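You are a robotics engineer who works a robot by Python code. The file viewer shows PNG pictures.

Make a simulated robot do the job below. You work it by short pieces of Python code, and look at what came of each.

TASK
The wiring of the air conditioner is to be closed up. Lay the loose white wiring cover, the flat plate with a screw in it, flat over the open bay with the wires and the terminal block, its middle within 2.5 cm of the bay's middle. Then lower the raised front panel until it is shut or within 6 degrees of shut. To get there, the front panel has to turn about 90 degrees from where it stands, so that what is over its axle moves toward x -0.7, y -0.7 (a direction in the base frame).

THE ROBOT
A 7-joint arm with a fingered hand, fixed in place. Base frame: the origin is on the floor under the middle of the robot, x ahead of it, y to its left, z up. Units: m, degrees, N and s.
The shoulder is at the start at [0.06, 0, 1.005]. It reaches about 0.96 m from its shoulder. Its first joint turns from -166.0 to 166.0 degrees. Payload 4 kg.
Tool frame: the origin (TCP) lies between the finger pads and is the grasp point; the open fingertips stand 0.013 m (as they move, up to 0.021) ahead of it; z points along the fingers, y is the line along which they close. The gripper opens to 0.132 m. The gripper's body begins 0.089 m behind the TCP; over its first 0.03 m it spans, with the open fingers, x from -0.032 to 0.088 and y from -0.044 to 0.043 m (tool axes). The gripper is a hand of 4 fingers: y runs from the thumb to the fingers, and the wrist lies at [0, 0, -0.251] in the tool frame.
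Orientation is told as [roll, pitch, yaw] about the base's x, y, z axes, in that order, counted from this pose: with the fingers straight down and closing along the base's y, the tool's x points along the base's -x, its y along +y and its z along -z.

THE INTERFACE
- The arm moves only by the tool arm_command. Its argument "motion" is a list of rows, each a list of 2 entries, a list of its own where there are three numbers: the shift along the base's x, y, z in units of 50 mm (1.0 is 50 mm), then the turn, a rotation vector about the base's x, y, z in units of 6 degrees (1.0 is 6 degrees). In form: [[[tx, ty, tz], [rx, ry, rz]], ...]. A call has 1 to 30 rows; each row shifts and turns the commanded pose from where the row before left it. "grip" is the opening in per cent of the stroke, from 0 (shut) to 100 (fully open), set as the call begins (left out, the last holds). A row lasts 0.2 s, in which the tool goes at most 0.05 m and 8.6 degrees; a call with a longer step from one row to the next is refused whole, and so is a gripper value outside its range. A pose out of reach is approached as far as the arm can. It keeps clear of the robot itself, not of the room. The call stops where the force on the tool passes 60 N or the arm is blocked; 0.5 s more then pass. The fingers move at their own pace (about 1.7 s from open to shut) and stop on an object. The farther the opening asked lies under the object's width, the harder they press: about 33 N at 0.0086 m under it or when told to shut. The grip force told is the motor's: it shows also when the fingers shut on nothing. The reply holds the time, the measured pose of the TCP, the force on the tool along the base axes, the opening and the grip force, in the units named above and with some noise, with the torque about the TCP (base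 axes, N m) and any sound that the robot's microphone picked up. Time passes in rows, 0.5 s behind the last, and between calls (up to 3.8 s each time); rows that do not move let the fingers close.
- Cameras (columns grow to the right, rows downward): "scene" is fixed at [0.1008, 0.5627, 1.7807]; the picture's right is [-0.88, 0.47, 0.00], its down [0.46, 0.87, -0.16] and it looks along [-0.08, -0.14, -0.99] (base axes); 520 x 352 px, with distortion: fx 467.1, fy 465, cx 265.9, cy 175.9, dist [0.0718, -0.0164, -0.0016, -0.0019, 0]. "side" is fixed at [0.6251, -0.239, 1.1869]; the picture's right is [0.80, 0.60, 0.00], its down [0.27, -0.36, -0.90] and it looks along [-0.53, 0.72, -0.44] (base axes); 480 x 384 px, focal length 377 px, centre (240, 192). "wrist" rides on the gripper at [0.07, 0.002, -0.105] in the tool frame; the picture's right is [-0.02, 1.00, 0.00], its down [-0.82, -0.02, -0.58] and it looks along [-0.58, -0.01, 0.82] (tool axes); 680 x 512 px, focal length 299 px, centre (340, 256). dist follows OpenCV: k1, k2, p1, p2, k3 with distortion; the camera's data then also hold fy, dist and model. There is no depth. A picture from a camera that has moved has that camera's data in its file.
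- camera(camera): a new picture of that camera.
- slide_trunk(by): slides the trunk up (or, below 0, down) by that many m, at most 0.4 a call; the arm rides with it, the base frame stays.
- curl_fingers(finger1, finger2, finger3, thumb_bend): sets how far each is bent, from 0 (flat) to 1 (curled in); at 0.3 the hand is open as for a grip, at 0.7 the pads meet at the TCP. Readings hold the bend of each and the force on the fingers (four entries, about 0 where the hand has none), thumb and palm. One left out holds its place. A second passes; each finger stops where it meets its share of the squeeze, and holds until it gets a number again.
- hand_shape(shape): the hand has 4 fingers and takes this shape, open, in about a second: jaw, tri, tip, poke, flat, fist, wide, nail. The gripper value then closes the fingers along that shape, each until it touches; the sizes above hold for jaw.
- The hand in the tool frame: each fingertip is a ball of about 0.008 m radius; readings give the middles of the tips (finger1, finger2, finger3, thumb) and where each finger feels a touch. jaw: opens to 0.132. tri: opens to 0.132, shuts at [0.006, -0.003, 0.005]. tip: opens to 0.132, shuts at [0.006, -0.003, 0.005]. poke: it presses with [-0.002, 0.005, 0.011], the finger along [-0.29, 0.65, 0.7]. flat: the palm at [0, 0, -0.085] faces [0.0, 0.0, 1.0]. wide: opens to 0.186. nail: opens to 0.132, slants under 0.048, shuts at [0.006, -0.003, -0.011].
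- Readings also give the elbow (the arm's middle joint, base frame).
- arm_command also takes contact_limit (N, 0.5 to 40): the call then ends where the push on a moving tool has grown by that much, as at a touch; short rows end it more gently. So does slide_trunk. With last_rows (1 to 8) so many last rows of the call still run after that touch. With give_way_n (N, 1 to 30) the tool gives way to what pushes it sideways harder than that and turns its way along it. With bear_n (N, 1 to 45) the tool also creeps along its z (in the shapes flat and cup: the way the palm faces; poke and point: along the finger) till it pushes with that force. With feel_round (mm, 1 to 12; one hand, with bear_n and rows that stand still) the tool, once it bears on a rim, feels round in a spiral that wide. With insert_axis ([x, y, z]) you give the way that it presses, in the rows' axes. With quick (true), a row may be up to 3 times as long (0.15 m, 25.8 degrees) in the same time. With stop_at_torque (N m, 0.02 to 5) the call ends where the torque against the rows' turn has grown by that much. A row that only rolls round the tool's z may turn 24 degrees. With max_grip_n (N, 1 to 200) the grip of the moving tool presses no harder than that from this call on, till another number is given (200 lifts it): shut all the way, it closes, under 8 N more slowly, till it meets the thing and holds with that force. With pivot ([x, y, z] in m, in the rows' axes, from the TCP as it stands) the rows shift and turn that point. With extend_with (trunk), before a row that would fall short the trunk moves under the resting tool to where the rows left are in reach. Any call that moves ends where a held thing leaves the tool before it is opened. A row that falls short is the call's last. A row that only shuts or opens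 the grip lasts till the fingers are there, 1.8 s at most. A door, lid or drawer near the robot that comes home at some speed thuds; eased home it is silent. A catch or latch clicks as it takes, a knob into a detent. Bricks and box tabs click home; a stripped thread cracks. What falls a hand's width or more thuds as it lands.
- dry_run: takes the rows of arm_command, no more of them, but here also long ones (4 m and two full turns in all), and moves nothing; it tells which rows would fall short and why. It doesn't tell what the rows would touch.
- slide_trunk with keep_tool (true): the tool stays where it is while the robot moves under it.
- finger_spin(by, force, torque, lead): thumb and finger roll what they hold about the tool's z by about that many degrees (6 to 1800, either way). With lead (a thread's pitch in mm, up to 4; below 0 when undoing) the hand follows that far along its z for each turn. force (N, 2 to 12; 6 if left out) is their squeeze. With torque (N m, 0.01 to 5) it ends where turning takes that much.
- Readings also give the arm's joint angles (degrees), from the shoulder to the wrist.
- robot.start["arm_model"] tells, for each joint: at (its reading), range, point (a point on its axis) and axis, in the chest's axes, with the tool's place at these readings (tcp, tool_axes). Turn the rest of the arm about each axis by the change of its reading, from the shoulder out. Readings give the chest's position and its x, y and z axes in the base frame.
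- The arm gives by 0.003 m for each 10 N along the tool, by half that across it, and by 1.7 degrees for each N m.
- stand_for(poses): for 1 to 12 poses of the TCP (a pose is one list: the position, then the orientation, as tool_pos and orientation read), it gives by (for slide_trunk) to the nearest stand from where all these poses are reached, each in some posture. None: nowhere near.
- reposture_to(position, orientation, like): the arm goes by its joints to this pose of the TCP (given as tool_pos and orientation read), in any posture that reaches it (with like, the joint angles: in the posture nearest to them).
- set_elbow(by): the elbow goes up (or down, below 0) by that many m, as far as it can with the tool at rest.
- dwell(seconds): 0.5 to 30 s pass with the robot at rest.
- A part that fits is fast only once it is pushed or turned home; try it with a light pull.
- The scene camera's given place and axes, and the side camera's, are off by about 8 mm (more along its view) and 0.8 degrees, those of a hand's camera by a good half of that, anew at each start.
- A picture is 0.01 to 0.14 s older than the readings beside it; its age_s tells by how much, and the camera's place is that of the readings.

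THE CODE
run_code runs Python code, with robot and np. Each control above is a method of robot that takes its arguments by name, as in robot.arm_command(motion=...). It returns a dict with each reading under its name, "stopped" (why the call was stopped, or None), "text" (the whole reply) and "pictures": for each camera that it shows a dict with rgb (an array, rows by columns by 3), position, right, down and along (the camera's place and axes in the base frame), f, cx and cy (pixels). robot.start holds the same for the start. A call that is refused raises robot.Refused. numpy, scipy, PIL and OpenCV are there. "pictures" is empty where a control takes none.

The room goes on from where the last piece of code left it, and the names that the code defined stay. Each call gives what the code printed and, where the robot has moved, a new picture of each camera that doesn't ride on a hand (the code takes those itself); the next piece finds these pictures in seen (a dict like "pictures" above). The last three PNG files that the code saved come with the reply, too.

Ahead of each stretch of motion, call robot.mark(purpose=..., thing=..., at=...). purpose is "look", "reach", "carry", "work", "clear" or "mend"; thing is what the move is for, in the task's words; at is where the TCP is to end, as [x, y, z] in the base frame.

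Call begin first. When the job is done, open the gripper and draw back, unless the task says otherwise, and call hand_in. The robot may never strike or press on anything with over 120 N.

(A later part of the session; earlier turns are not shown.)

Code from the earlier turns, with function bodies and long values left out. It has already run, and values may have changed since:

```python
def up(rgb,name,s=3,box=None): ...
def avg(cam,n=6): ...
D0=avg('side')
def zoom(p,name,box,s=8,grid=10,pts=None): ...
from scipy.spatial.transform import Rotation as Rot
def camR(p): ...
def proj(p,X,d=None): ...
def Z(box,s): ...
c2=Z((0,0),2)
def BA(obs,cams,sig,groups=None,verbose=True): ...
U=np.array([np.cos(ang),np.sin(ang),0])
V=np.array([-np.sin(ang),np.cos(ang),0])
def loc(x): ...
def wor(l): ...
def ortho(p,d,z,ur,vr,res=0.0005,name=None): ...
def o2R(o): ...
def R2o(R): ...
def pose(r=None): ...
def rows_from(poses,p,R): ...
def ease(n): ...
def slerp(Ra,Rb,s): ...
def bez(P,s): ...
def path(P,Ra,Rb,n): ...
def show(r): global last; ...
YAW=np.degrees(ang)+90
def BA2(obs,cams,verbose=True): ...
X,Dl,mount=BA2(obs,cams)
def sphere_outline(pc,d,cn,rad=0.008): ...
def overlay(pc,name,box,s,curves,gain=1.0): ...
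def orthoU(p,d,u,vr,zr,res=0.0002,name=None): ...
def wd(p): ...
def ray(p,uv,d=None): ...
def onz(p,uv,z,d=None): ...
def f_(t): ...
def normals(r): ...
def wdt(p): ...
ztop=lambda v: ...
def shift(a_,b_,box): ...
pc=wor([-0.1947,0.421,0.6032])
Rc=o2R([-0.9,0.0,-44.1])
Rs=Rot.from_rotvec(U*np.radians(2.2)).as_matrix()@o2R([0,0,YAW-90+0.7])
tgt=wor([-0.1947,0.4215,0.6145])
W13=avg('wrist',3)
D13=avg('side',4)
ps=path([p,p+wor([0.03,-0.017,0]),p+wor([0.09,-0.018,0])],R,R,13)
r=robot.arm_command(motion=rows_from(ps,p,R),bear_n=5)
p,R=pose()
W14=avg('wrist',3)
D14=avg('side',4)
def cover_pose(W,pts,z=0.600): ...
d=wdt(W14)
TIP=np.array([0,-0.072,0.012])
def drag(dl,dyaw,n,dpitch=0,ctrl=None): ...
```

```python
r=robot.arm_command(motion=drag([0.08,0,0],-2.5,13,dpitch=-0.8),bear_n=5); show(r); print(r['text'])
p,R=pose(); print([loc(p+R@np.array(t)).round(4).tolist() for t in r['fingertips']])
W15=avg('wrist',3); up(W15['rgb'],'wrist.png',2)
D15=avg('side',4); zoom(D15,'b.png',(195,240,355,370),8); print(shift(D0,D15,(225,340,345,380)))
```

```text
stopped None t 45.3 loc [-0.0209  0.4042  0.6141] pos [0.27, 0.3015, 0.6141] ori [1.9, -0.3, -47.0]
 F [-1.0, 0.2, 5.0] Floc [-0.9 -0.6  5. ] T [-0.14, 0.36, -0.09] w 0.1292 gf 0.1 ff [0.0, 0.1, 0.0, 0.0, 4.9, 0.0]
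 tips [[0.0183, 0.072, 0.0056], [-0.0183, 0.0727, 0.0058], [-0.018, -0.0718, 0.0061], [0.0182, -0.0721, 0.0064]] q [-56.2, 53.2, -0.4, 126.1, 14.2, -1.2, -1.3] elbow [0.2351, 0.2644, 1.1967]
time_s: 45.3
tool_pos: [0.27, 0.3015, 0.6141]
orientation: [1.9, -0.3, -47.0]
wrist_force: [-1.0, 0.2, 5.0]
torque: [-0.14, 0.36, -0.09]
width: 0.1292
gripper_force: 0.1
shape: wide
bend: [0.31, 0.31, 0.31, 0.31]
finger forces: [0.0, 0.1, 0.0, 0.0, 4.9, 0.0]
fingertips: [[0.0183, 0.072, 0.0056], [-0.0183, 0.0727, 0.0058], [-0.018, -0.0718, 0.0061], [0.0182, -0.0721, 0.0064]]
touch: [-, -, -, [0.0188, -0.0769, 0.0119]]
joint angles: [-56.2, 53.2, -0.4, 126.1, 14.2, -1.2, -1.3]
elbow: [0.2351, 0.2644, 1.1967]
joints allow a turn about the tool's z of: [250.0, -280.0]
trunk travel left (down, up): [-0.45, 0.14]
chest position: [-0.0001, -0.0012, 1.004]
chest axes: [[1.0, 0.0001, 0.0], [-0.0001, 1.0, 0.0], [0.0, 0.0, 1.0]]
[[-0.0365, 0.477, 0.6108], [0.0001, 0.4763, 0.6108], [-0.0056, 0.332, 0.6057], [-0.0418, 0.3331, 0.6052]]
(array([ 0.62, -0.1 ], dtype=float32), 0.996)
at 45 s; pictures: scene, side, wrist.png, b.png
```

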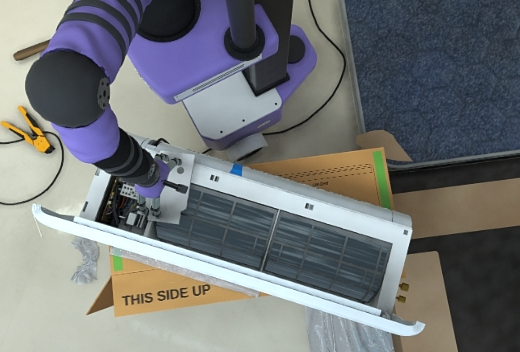

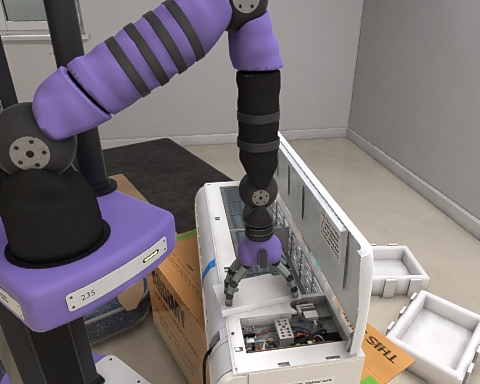

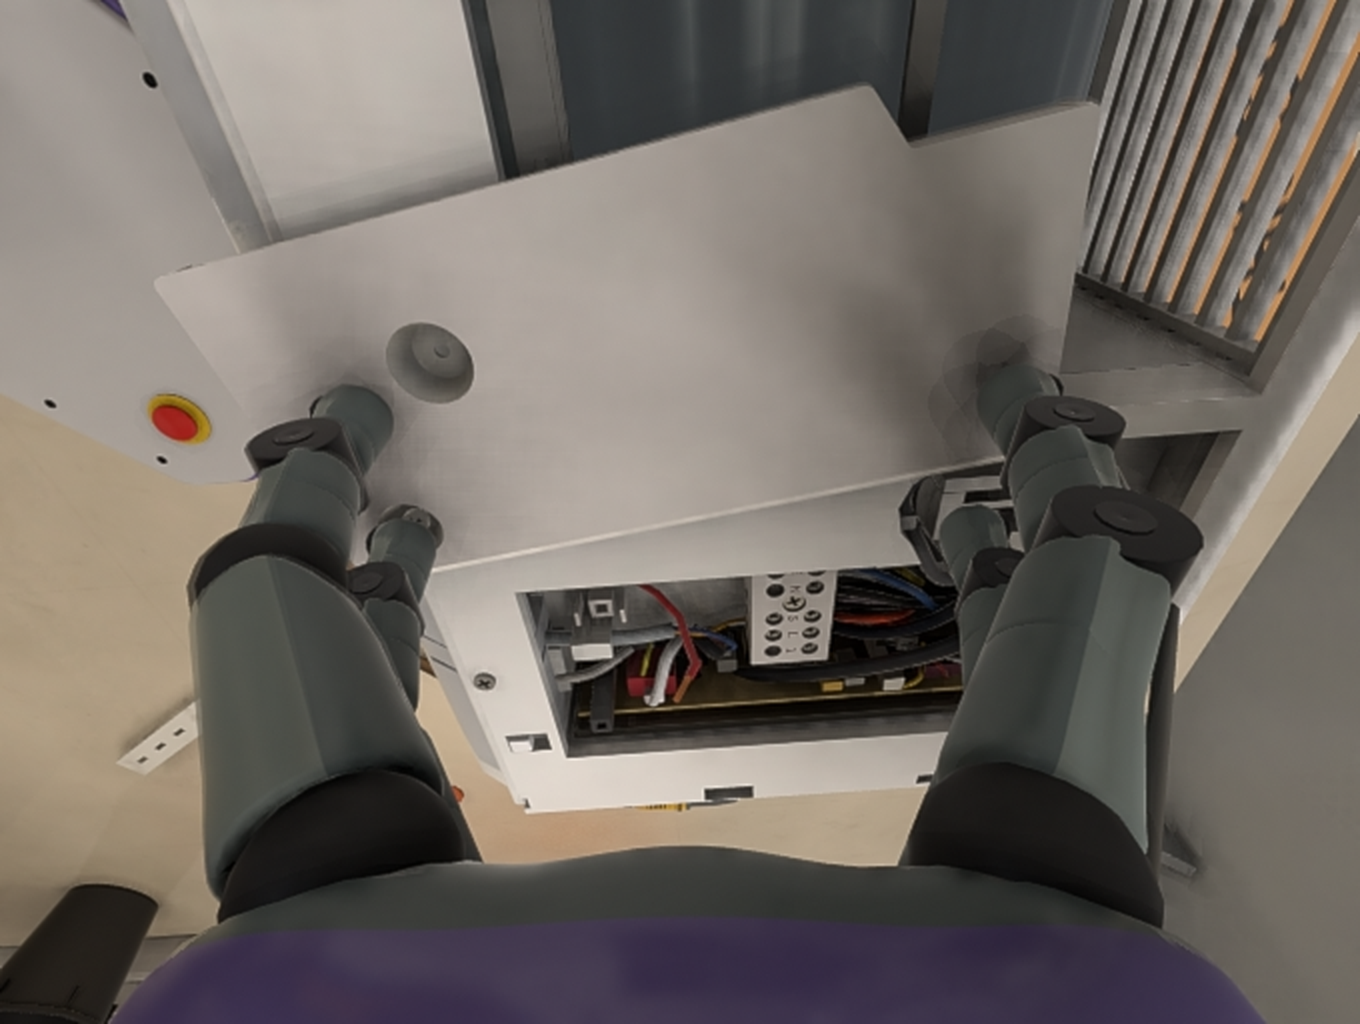

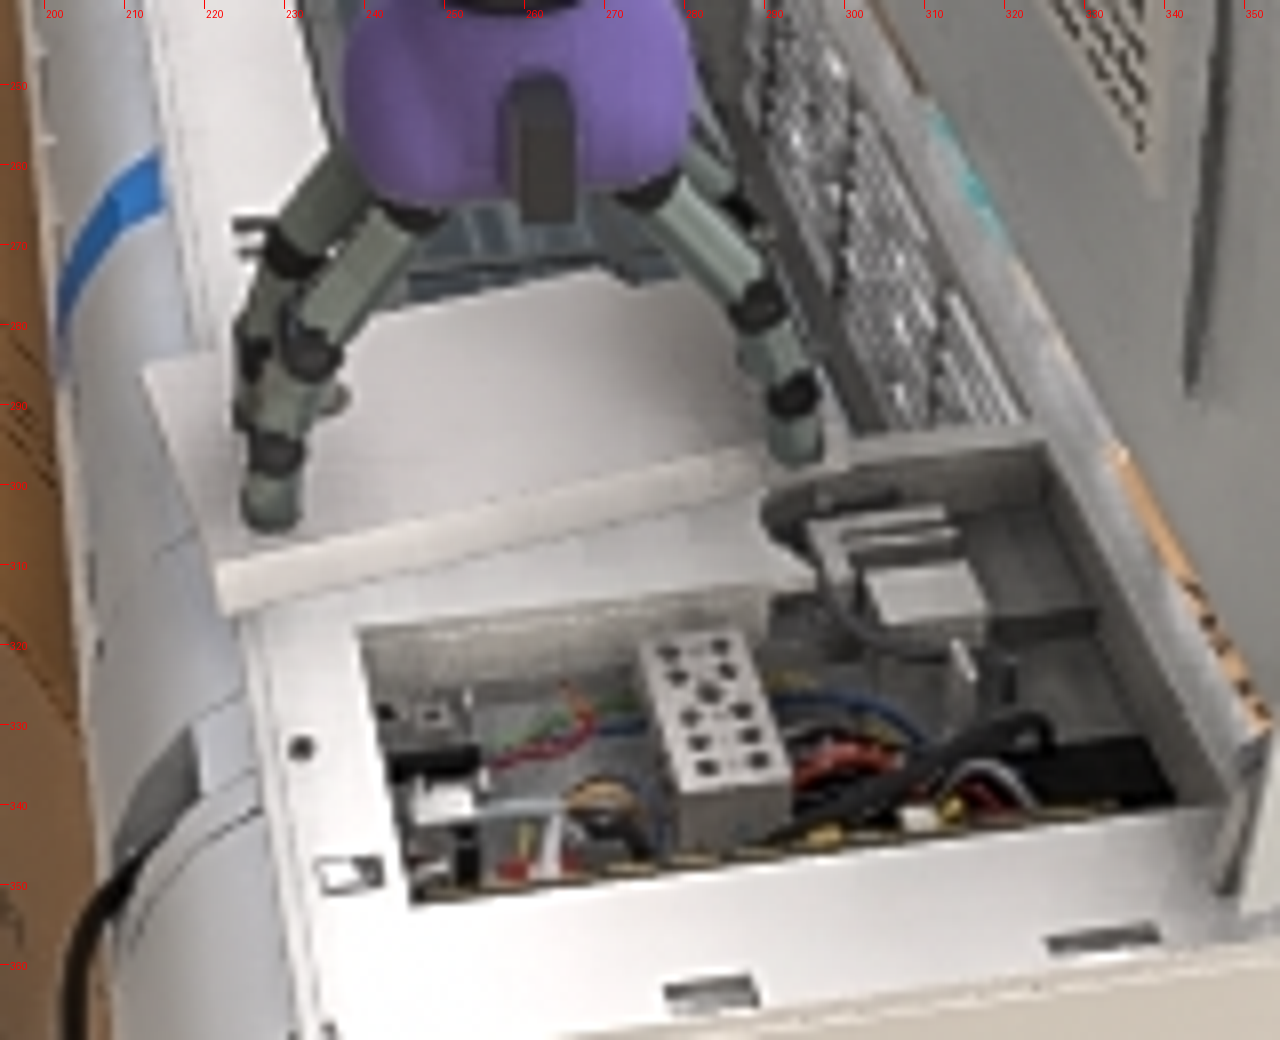

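```python
cc,th=cover_pose(W15,{'cNR':c2(152,281),'cFR':c2(1103,100),'n1':c2(872,85),'n2':c2(912,148),'s2':c2(430,363)},z=0.5995)
d=wdt(W15)
for n,uv in (('bay near -u corner',c2(515,592)),('bay near +u corner',c2(568,757)),('hole',c2(484,682)),('-u rim end',c2(925,562)),('+u rim',c2(945,732)),('bay far -u',c2(1243,430))): print(n,loc(onz(W15,uv,0.5885,d)).round(4))
ortho(W15,d,0.5885,(-0.12,0.17),(0.28,0.58),0.0003,'a.png')
```

```text
centre [-0.0408  0.3979] yaw 8.96 scale 0.9926 res [[0.0, 0.0008], [-0.0001, -0.0006], [0.0002, 0.0001], [0.0001, -0.0005], [-0.0003, 0.0003]]
bay near -u corner [0.0264 0.3487 0.5885]
bay near +u corner [0.1155 0.3496 0.5885]
hole [0.0672 0.3286 0.5885]
-u rim end [0.026  0.4749 0.5885]
+u rim [0.116  0.4985 0.5885]
bay far -u [-0.013   0.5528  0.5885]
at 45 s; pictures: a.png
```

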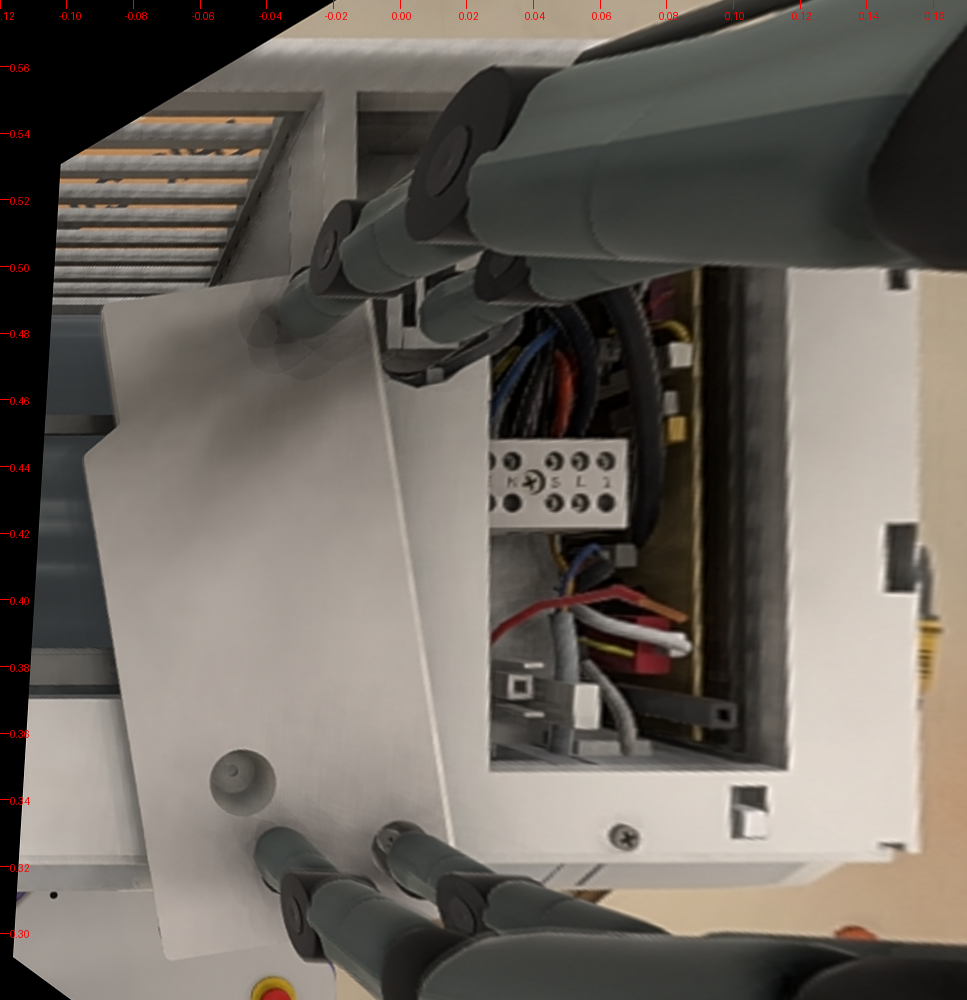

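```python
zoom(W15,'a.png',(225,325,295,410),12)
zoom(D0,'b.png',(220,322,255,360),26)
zoom(W14,'c.png',(240,385,300,435),16)
```

```text
at 45 s; pictures: a.png, b.png, c.png
```

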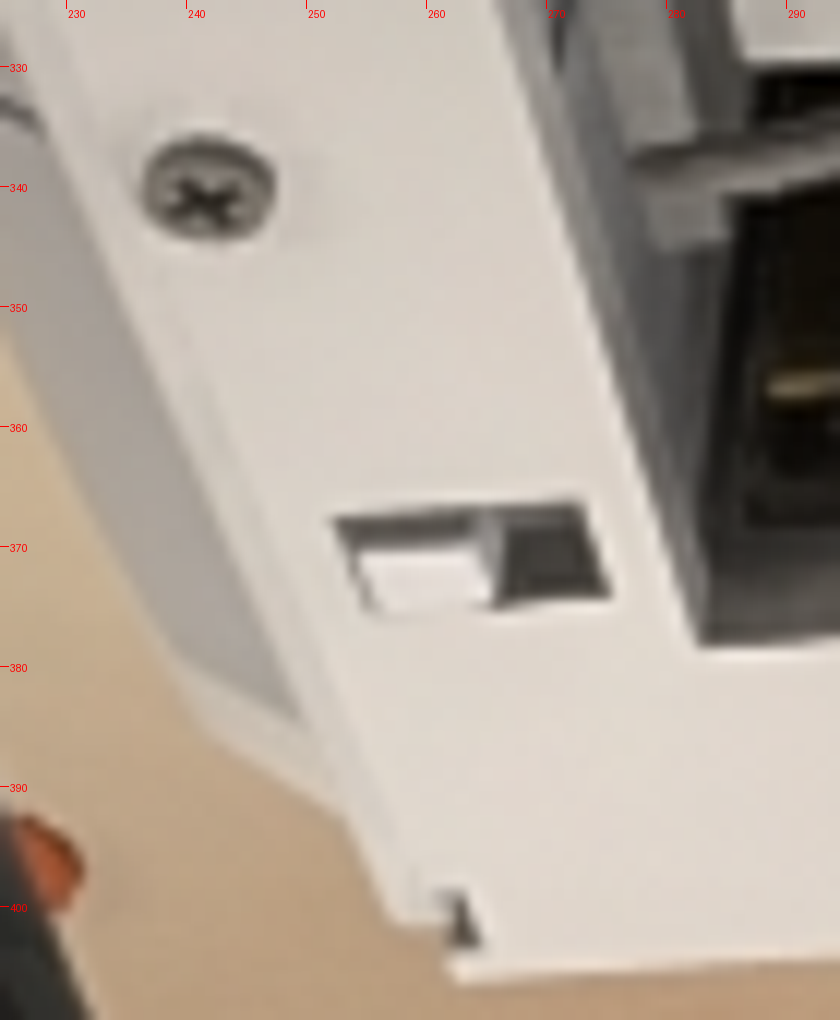

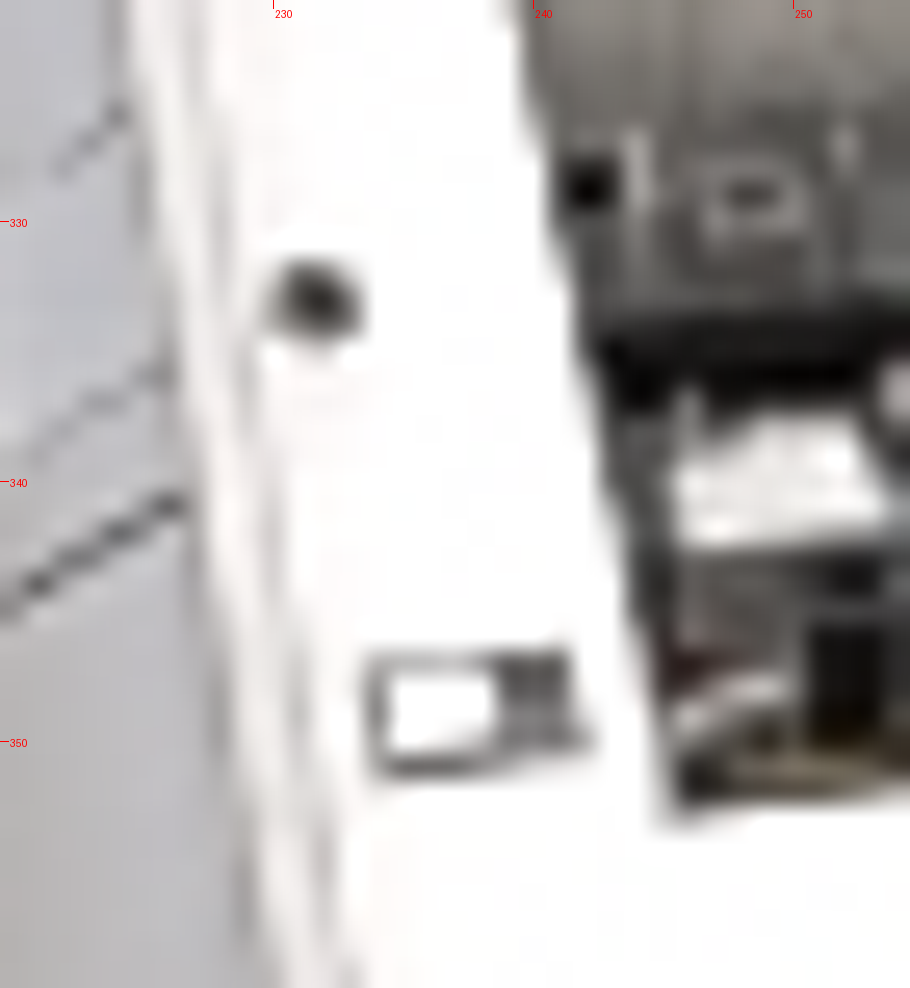

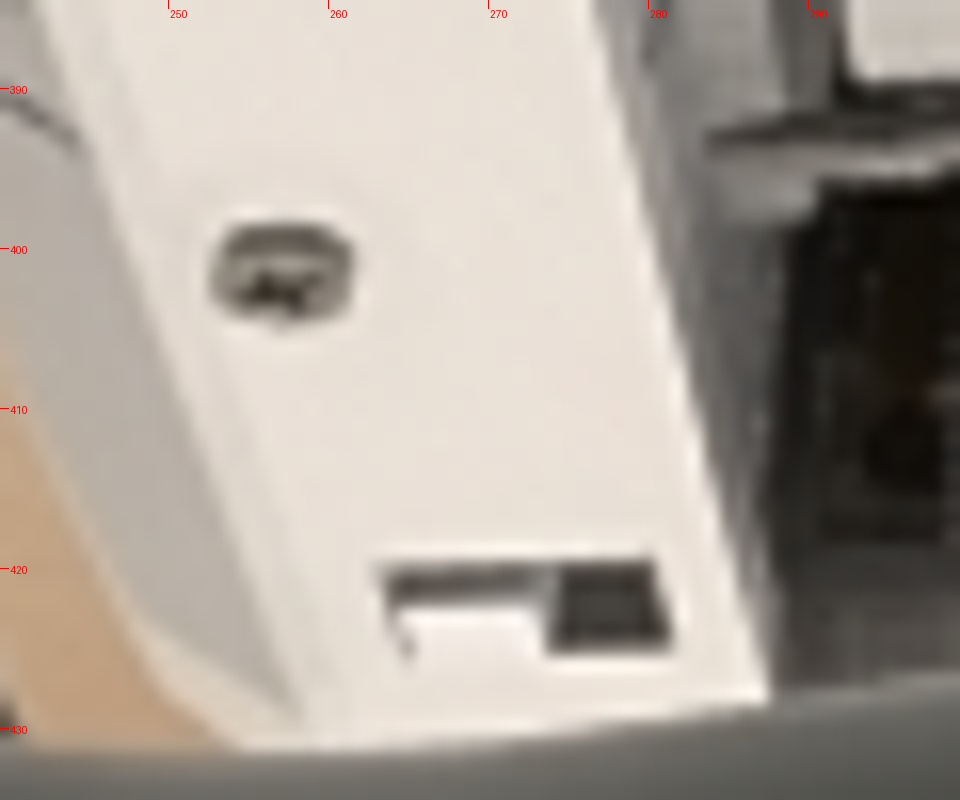

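```python
def drag2(dl,dyaw,n,dtilt=0,dpitch=0,ctrl=None,nt=2,yawpow=1.0):
    p,R=pose(); t0=p+R@TIP
    ax=-R[:,0].copy(); ax[2]=0; ax/=np.linalg.norm(ax); ay=np.cross([0,0,1.],ax)
    Ra=Rot.from_rotvec(ax*np.radians(dtilt)+ay*np.radians(dpitch)).as_matrix()@R
    ps=[(t0-slerp(R,Ra,(i+1)/nt)@TIP,slerp(R,Ra,(i+1)/nt)) for i in range(nt)] if (dtilt or dpitch) else []
    R1=Rot.from_rotvec([0,0,np.radians(dyaw)]).as_matrix()@Ra
    P=[t0]+([t0+wor(ctrl)] if ctrl is not None else [])+[t0+wor(dl)]
    for (t,_),s_ in zip(path(P,Ra,R1,n),ease(n)):
        Q=slerp(Ra,R1,s_**yawpow); ps.append((t-Q@TIP,Q))
    return rows_from(ps,p,R)
r=robot.arm_command(motion=drag2([0.047,0.0346,0],-6.0,11,dtilt=-2.6,dpitch=0.3,ctrl=[0.015,0.028,0],nt=3),bear_n=7); show(r); print(r['text'])
p,R=pose(); print([loc(p+R@np.array(t)).round(4).tolist() for t in r['fingertips']])
W16=avg('wrist',3); up(W16['rgb'],'wrist.png',2)
D16=avg('side',4); zoom(D16,'b.png',(205,255,365,384),8)
ortho(W16,wdt(W16),0.5885,(-0.08,0.17),(0.30,0.58),0.0003,'a.png')
```

```text
stopped None t 48.7 loc [0.0326 0.4389 0.6117] pos [0.3325, 0.2884, 0.6117] ori [-0.1, 0.0, -52.5]
 F [-0.3, 0.5, 3.7] Floc [-0.6  0.1  3.7] T [0.08, 0.01, 0.04] w 0.1282 gf 0.1 ff [2.1, 0.1, 0.0, 0.0, 2.1, 0.1]
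 tips [[0.0179, 0.0733, 0.0049], [-0.0183, 0.0727, 0.0058], [-0.018, -0.0723, 0.0047], [0.0179, -0.0726, 0.0049]] q [-48.2, 54.8, -1.8, 118.9, 12.8, 6.6, -3.2] elbow [0.2773, 0.2431, 1.1857]
time_s: 48.7
tool_pos: [0.3325, 0.2884, 0.6117]
orientation: [-0.1, 0.0, -52.5]
wrist_force: [-0.3, 0.5, 3.7]
torque: [0.08, 0.01, 0.04]
width: 0.1282
gripper_force: 0.1
shape: wide
bend: [0.31, 0.31, 0.31, 0.32]
finger forces: [2.1, 0.1, 0.0, 0.0, 2.1, 0.1]
fingertips: [[0.0179, 0.0733, 0.0049], [-0.0183, 0.0727, 0.0058], [-0.018, -0.0723, 0.0047], [0.0179, -0.0726, 0.0049]]
touch: [[0.0192, 0.0733, 0.0114], -, -, [0.0198, -0.0733, 0.0121]]
joint angles: [-48.2, 54.8, -1.8, 118.9, 12.8, 6.6, -3.2]
elbow: [0.2773, 0.2431, 1.1857]
joints allow a turn about the tool's z of: [230.0, -250.0]
trunk travel left (down, up): [-0.45, 0.14]
chest position: [-0.0002, -0.0012, 1.004]
chest axes: [[1.0, 0.0001, 0.0001], [-0.0001, 1.0, 0.0], [-0.0001, 0.0, 1.0]]
[[0.0247, 0.514, 0.6067], [0.0605, 0.5085, 0.6058], [0.0408, 0.3649, 0.6071], [0.0052, 0.3694, 0.6069]]
at 50 s; pictures: scene, side, wrist.png, b.png, a.png
```

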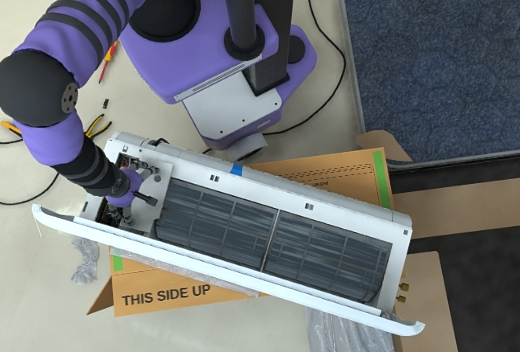

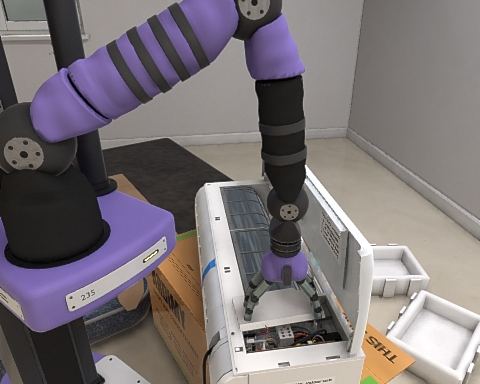

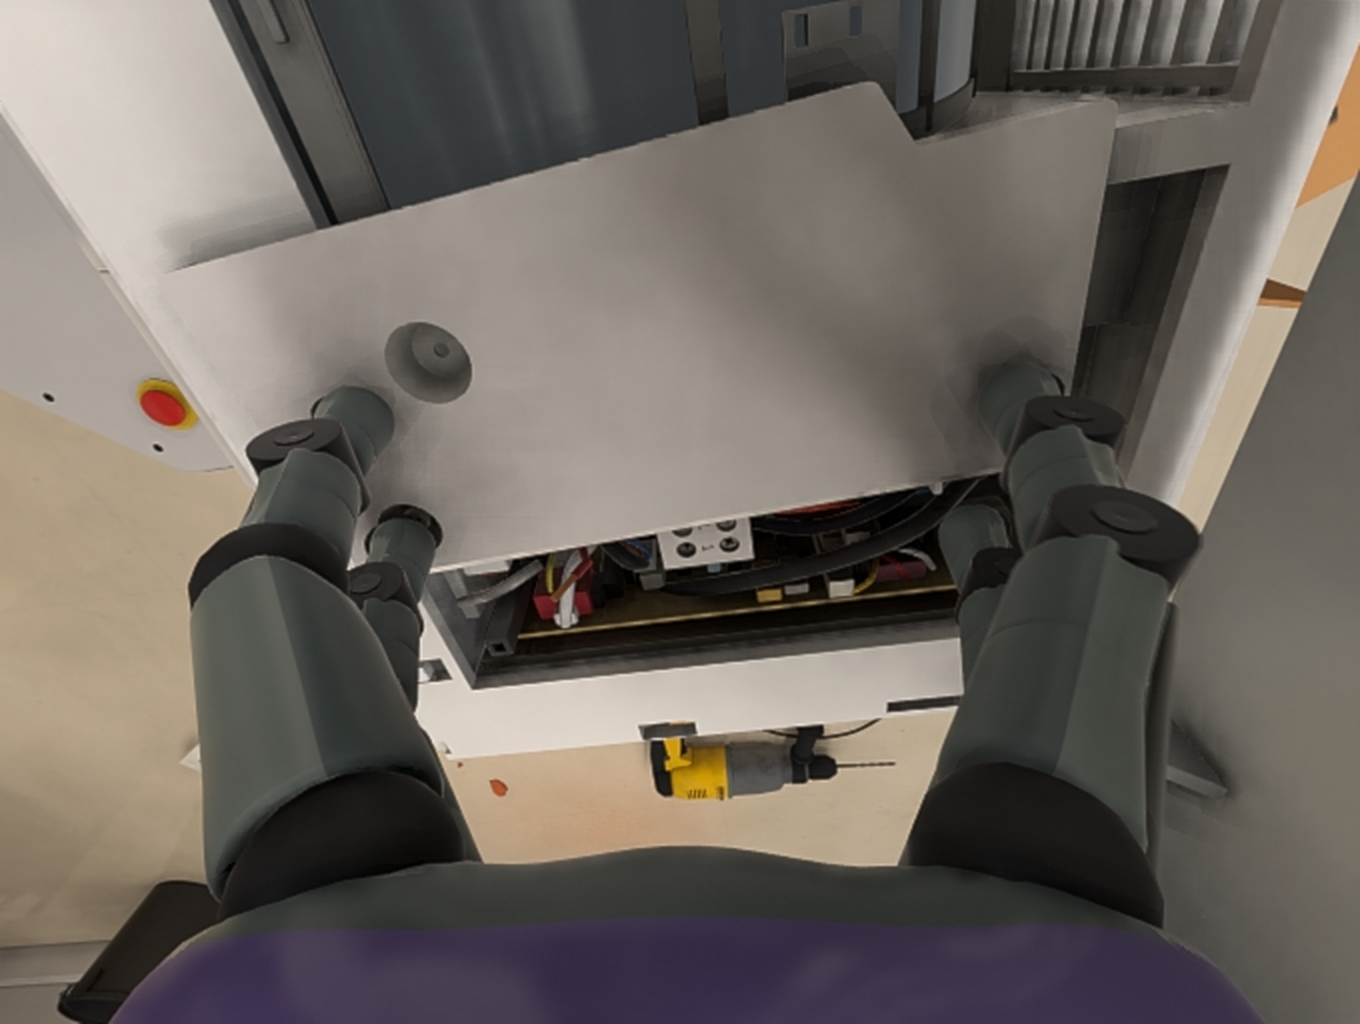

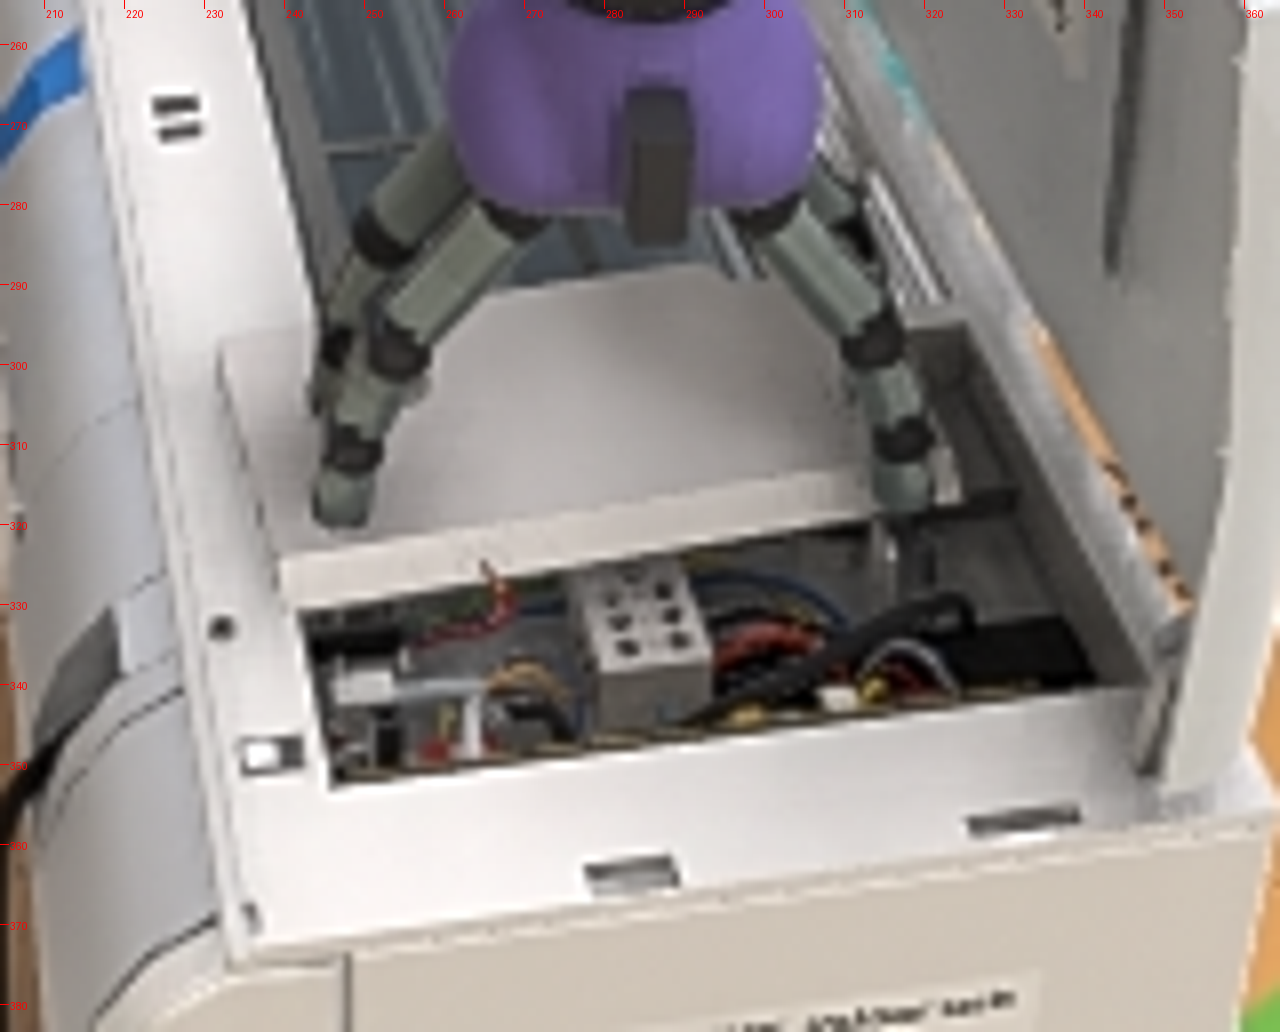

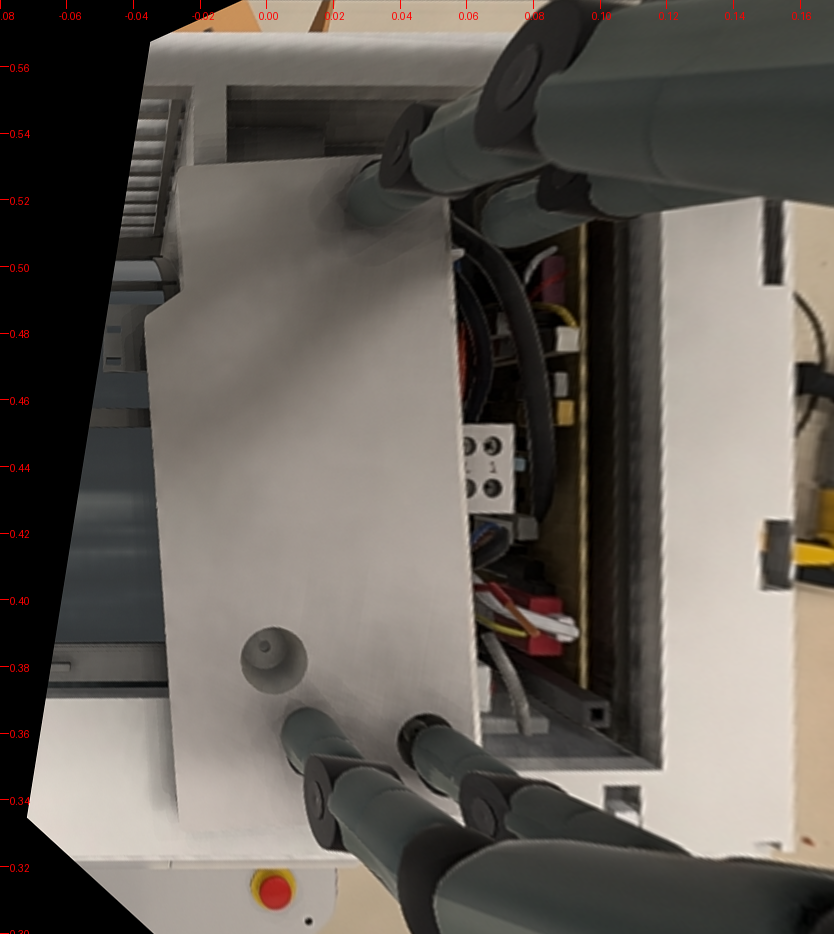

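```python
cc,th=cover_pose(W16,{'cNR':c2(152,278),'cFR':c2(1118,98),'n1':c2(875,81),'n2':c2(915,144),'s2':c2(428,362)},z=0.5995)
d=wdt(W16)
for n,uv in (('bay near +u corner',c2(471,689)),('+u rim',c2(958,637)),('bay far -u',c2(1231,164)),('filter front edge',c2(315,229))): print(n,loc(onz(W16,uv,0.5885,d)).round(4))
def tri(views):
    A_=np.zeros((3,3)); b_=np.zeros(3)
    for p_,uv,d_ in views:
        c0,n=ray(p_,uv,d_); n=n/np.linalg.norm(n); Pm=np.eye(3)-np.outer(n,n); A_+=Pm; b_+=Pm@c0
    return np.linalg.solve(A_,b_)
DT={k:Dl[k]+np.r_[wor([0.002,-0.0025,0.005]),0,0,0] for k in 'SD'}
z16=Z((205,255),8)
print('wire tip',loc(tri([(W15,c2(677,702),wdt(W15)),(W16,c2(554,594),d),(D16,z16(484,562),DT['D'])])).round(4))
print('bay corner',loc(tri([(W15,c2(568,757),wdt(W15)),(W16,c2(471,689),d),(D16,z16(330,790),DT['D'])])).round(4))
print('white wire',loc(tri([(W15,c2(653,703),wdt(W15)),(W16,c2(566,624),d),(D16,z16(474,755),DT['D'])])).round(4))
print('term screw',loc(tri([(W15,c2(773,651),wdt(W15)),(W16,c2(686,549),d),(D16,z16(628,648),DT['D'])])).round(4))
```

```text
centre [0.0132 0.4342] yaw 3.63 scale 0.9993 res [[0.0001, -0.0001], [0.0001, 0.0], [0.0002, 0.0004], [-0.0003, -0.0005], [-0.0001, 0.0003]]
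bay near +u corner [0.1179 0.349  0.5885]
+u rim [0.1178 0.516  0.5885]
bay far -u [-0.0121  0.5546  0.5885]
filter front edge [-0.0296  0.3703  0.5885]
wire tip [0.0671 0.3966 0.602 ]
bay corner [0.118  0.3494 0.5877]
white wire [0.1033 0.3861 0.576 ]
term screw [0.0768 0.4327 0.5761]
at 50 s; pictures: none, as the robot has not moved
```

```python
robot.mark(purpose='carry',thing='white wiring cover',at=wor([0.094,0.439,0.612]).round(4).tolist())
r=robot.arm_command(motion=drag2([0.057,0.0003,0],-0.6,11,dtilt=0.6,nt=1),bear_n=6); show(r); print(r['text'])
p,R=pose(); print([loc(p+R@np.array(t)).round(4).tolist() for t in r['fingertips']])
W17=avg('wrist',3); up(W17['rgb'],'wrist.png',2)
D17=avg('side',4); zoom(D17,'b.png',(205,255,365,384),8)
ortho(W17,wdt(W17),0.588,(-0.04,0.17),(0.30,0.58),0.0003,'a.png')
```

```text
stopped None t 52.4 loc [0.0891 0.4391 0.611 ] pos [0.3727, 0.2487, 0.611] ori [0.1, -0.2, -53.8]
 F [-1.9, 1.4, 6.2] Floc [-2.3 -0.3  6.2] T [-0.07, 0.37, -0.17] w 0.1286 gf 0.0 ff [0.5, 0.1, 0.0, 0.1, 5.0, 0.0]
 tips [[0.0184, 0.0719, 0.0062], [-0.0183, 0.0727, 0.0058], [-0.0182, -0.0718, 0.0059], [0.0175, -0.0729, 0.0049]] q [-39.9, 54.9, -1.5, 118.7, 9.8, 6.3, -7.0] elbow [0.309, 0.2065, 1.1895]
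time_s: 52.4
tool_pos: [0.3727, 0.2487, 0.611]
orientation: [0.1, -0.2, -53.8]
wrist_force: [-1.9, 1.4, 6.2]
torque: [-0.07, 0.37, -0.17]
width: 0.1286
gripper_force: 0.0
shape: wide
bend: [0.31, 0.31, 0.31, 0.31]
finger forces: [0.5, 0.1, 0.0, 0.1, 5.0, 0.0]
fingertips: [[0.0184, 0.0719, 0.0062], [-0.0183, 0.0727, 0.0058], [-0.0182, -0.0718, 0.0059], [0.0175, -0.0729, 0.0049]]
touch: [[0.0224, 0.0706, 0.0118], -, -, [0.0185, -0.0767, 0.0115]]
joint angles: [-39.9, 54.9, -1.5, 118.7, 9.8, 6.3, -7.0]
elbow: [0.309, 0.2065, 1.1895]
joints allow a turn about the tool's z of: [240.0, -240.0]
trunk travel left (down, up): [-0.45, 0.14]
chest position: [-0.0003, -0.0011, 1.004]
chest axes: [[1.0, 0.0001, 0.0001], [-0.0001, 1.0, -0.0001], [-0.0001, 0.0001, 1.0]]
[[0.0822, 0.513, 0.6049], [0.1186, 0.5081, 0.6054], [0.0959, 0.3654, 0.605], [0.0605, 0.3698, 0.6059]]
at 52 s; pictures: scene, side, wrist.png, b.png, a.png
```

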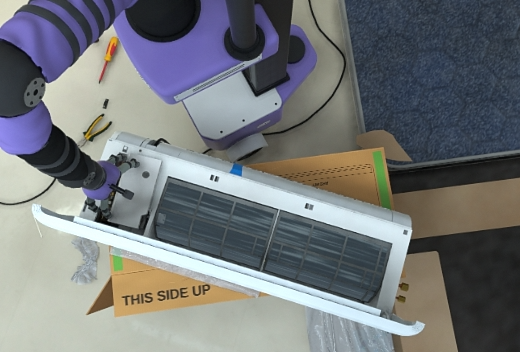

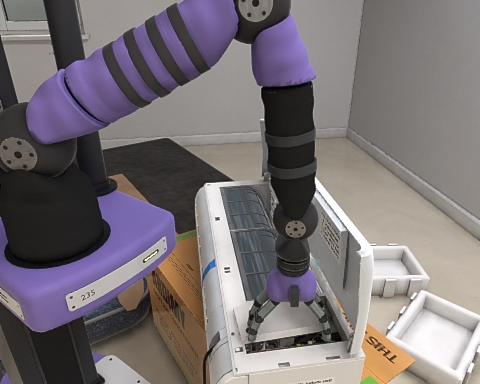

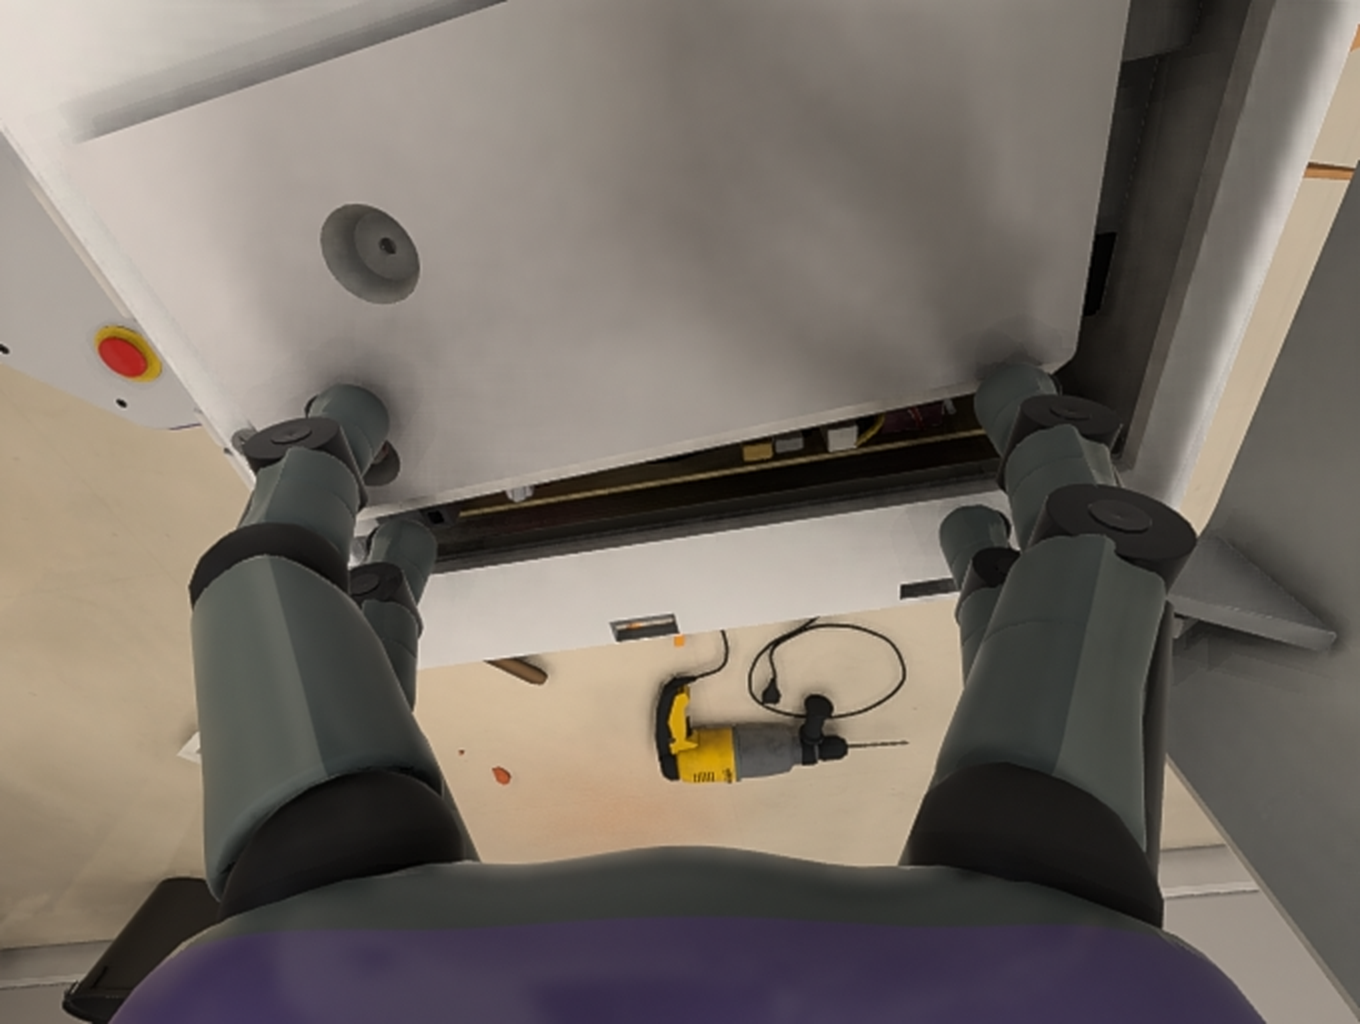

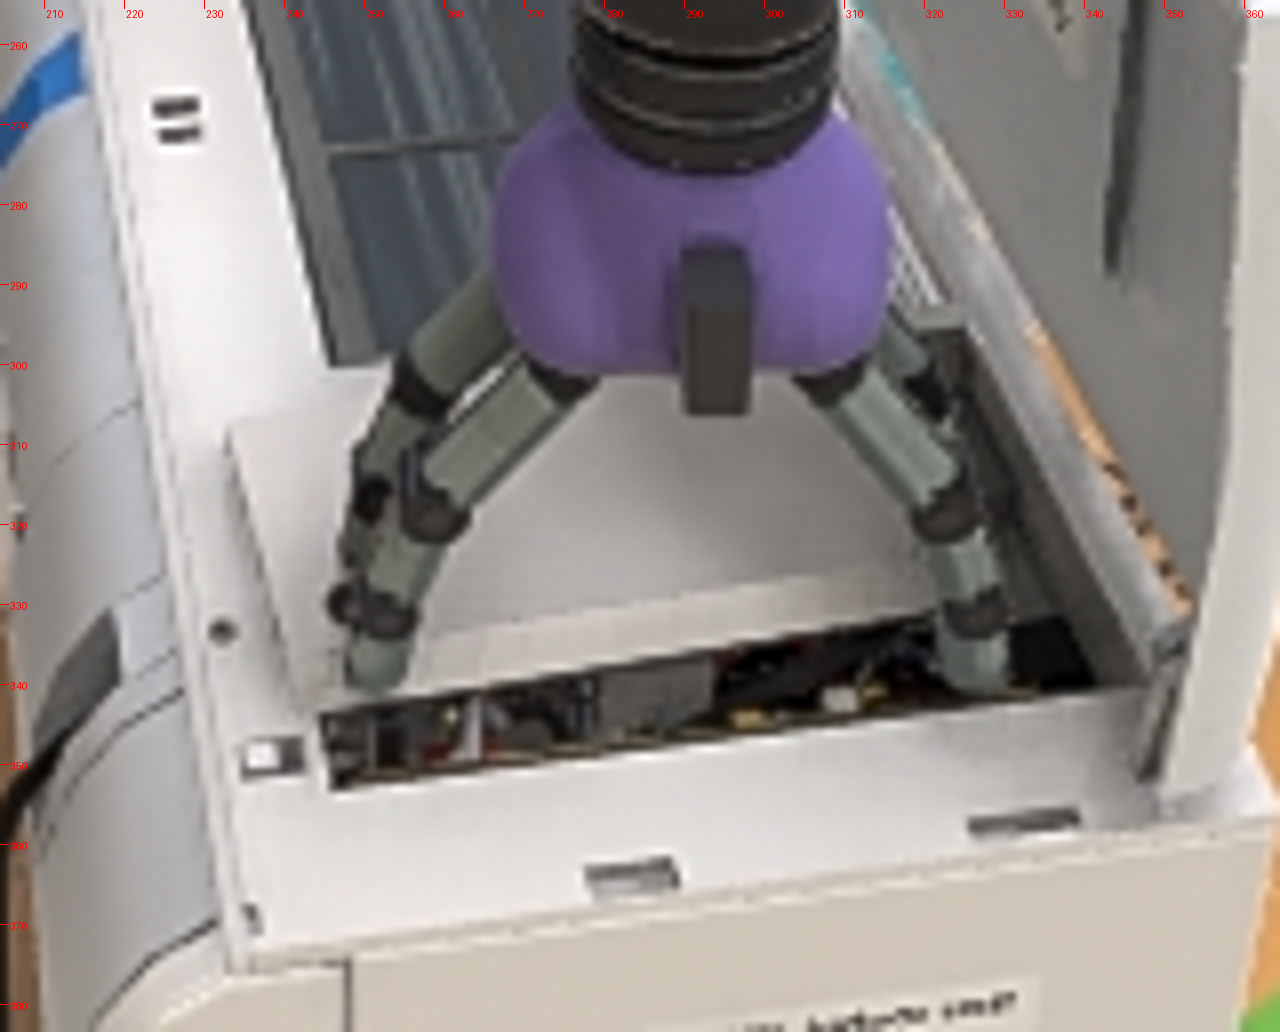

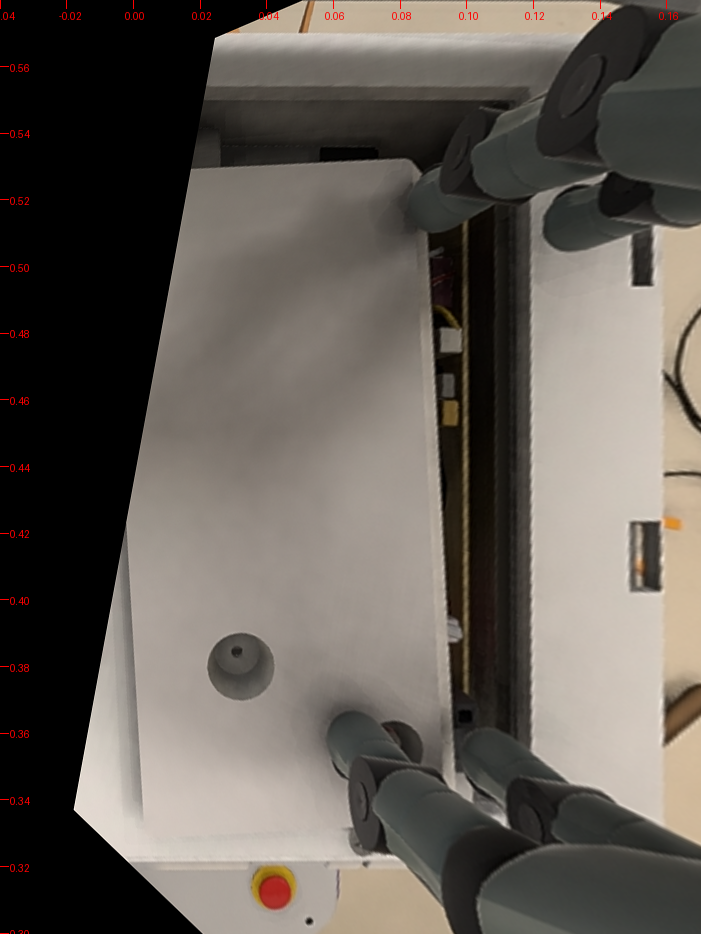

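```python
S17=avg('scene',6); D17=avg('side',8)
zoom(W17,'a.png',(20,50,280,310),5)
zoom(D17,'b.png',(222,295,340,358),12)
zoom(S17,'c.png',(85,125,185,245),9)
cover_pose(W17,{'s2':c2(370,253),'cFL':c2(1076,352),'cNR':c2(73,146)},z=0.5995)
for n,uv in (('lead top',c2(540,474)),('lead bot',c2(540,484)),('lead top',c2(950,387)),('lead bot',c2(950,399))):
    print(n,loc(onz(W17,uv,0.5995 if 'top' in n else 0.5895,wdt(W17))).round(4))
```

```text
centre [0.045  0.4341] yaw 3.08 scale 0.9795 res [[0.0005, -0.001], [-0.001, -0.0018], [0.0005, 0.0028]]
lead top [0.0845 0.4027 0.5995]
lead bot [0.0932 0.398  0.5895]
lead top [0.0794 0.4996 0.5995]
lead bot [0.0879 0.5038 0.5895]
at 52 s; pictures: a.png, b.png, c.png
```

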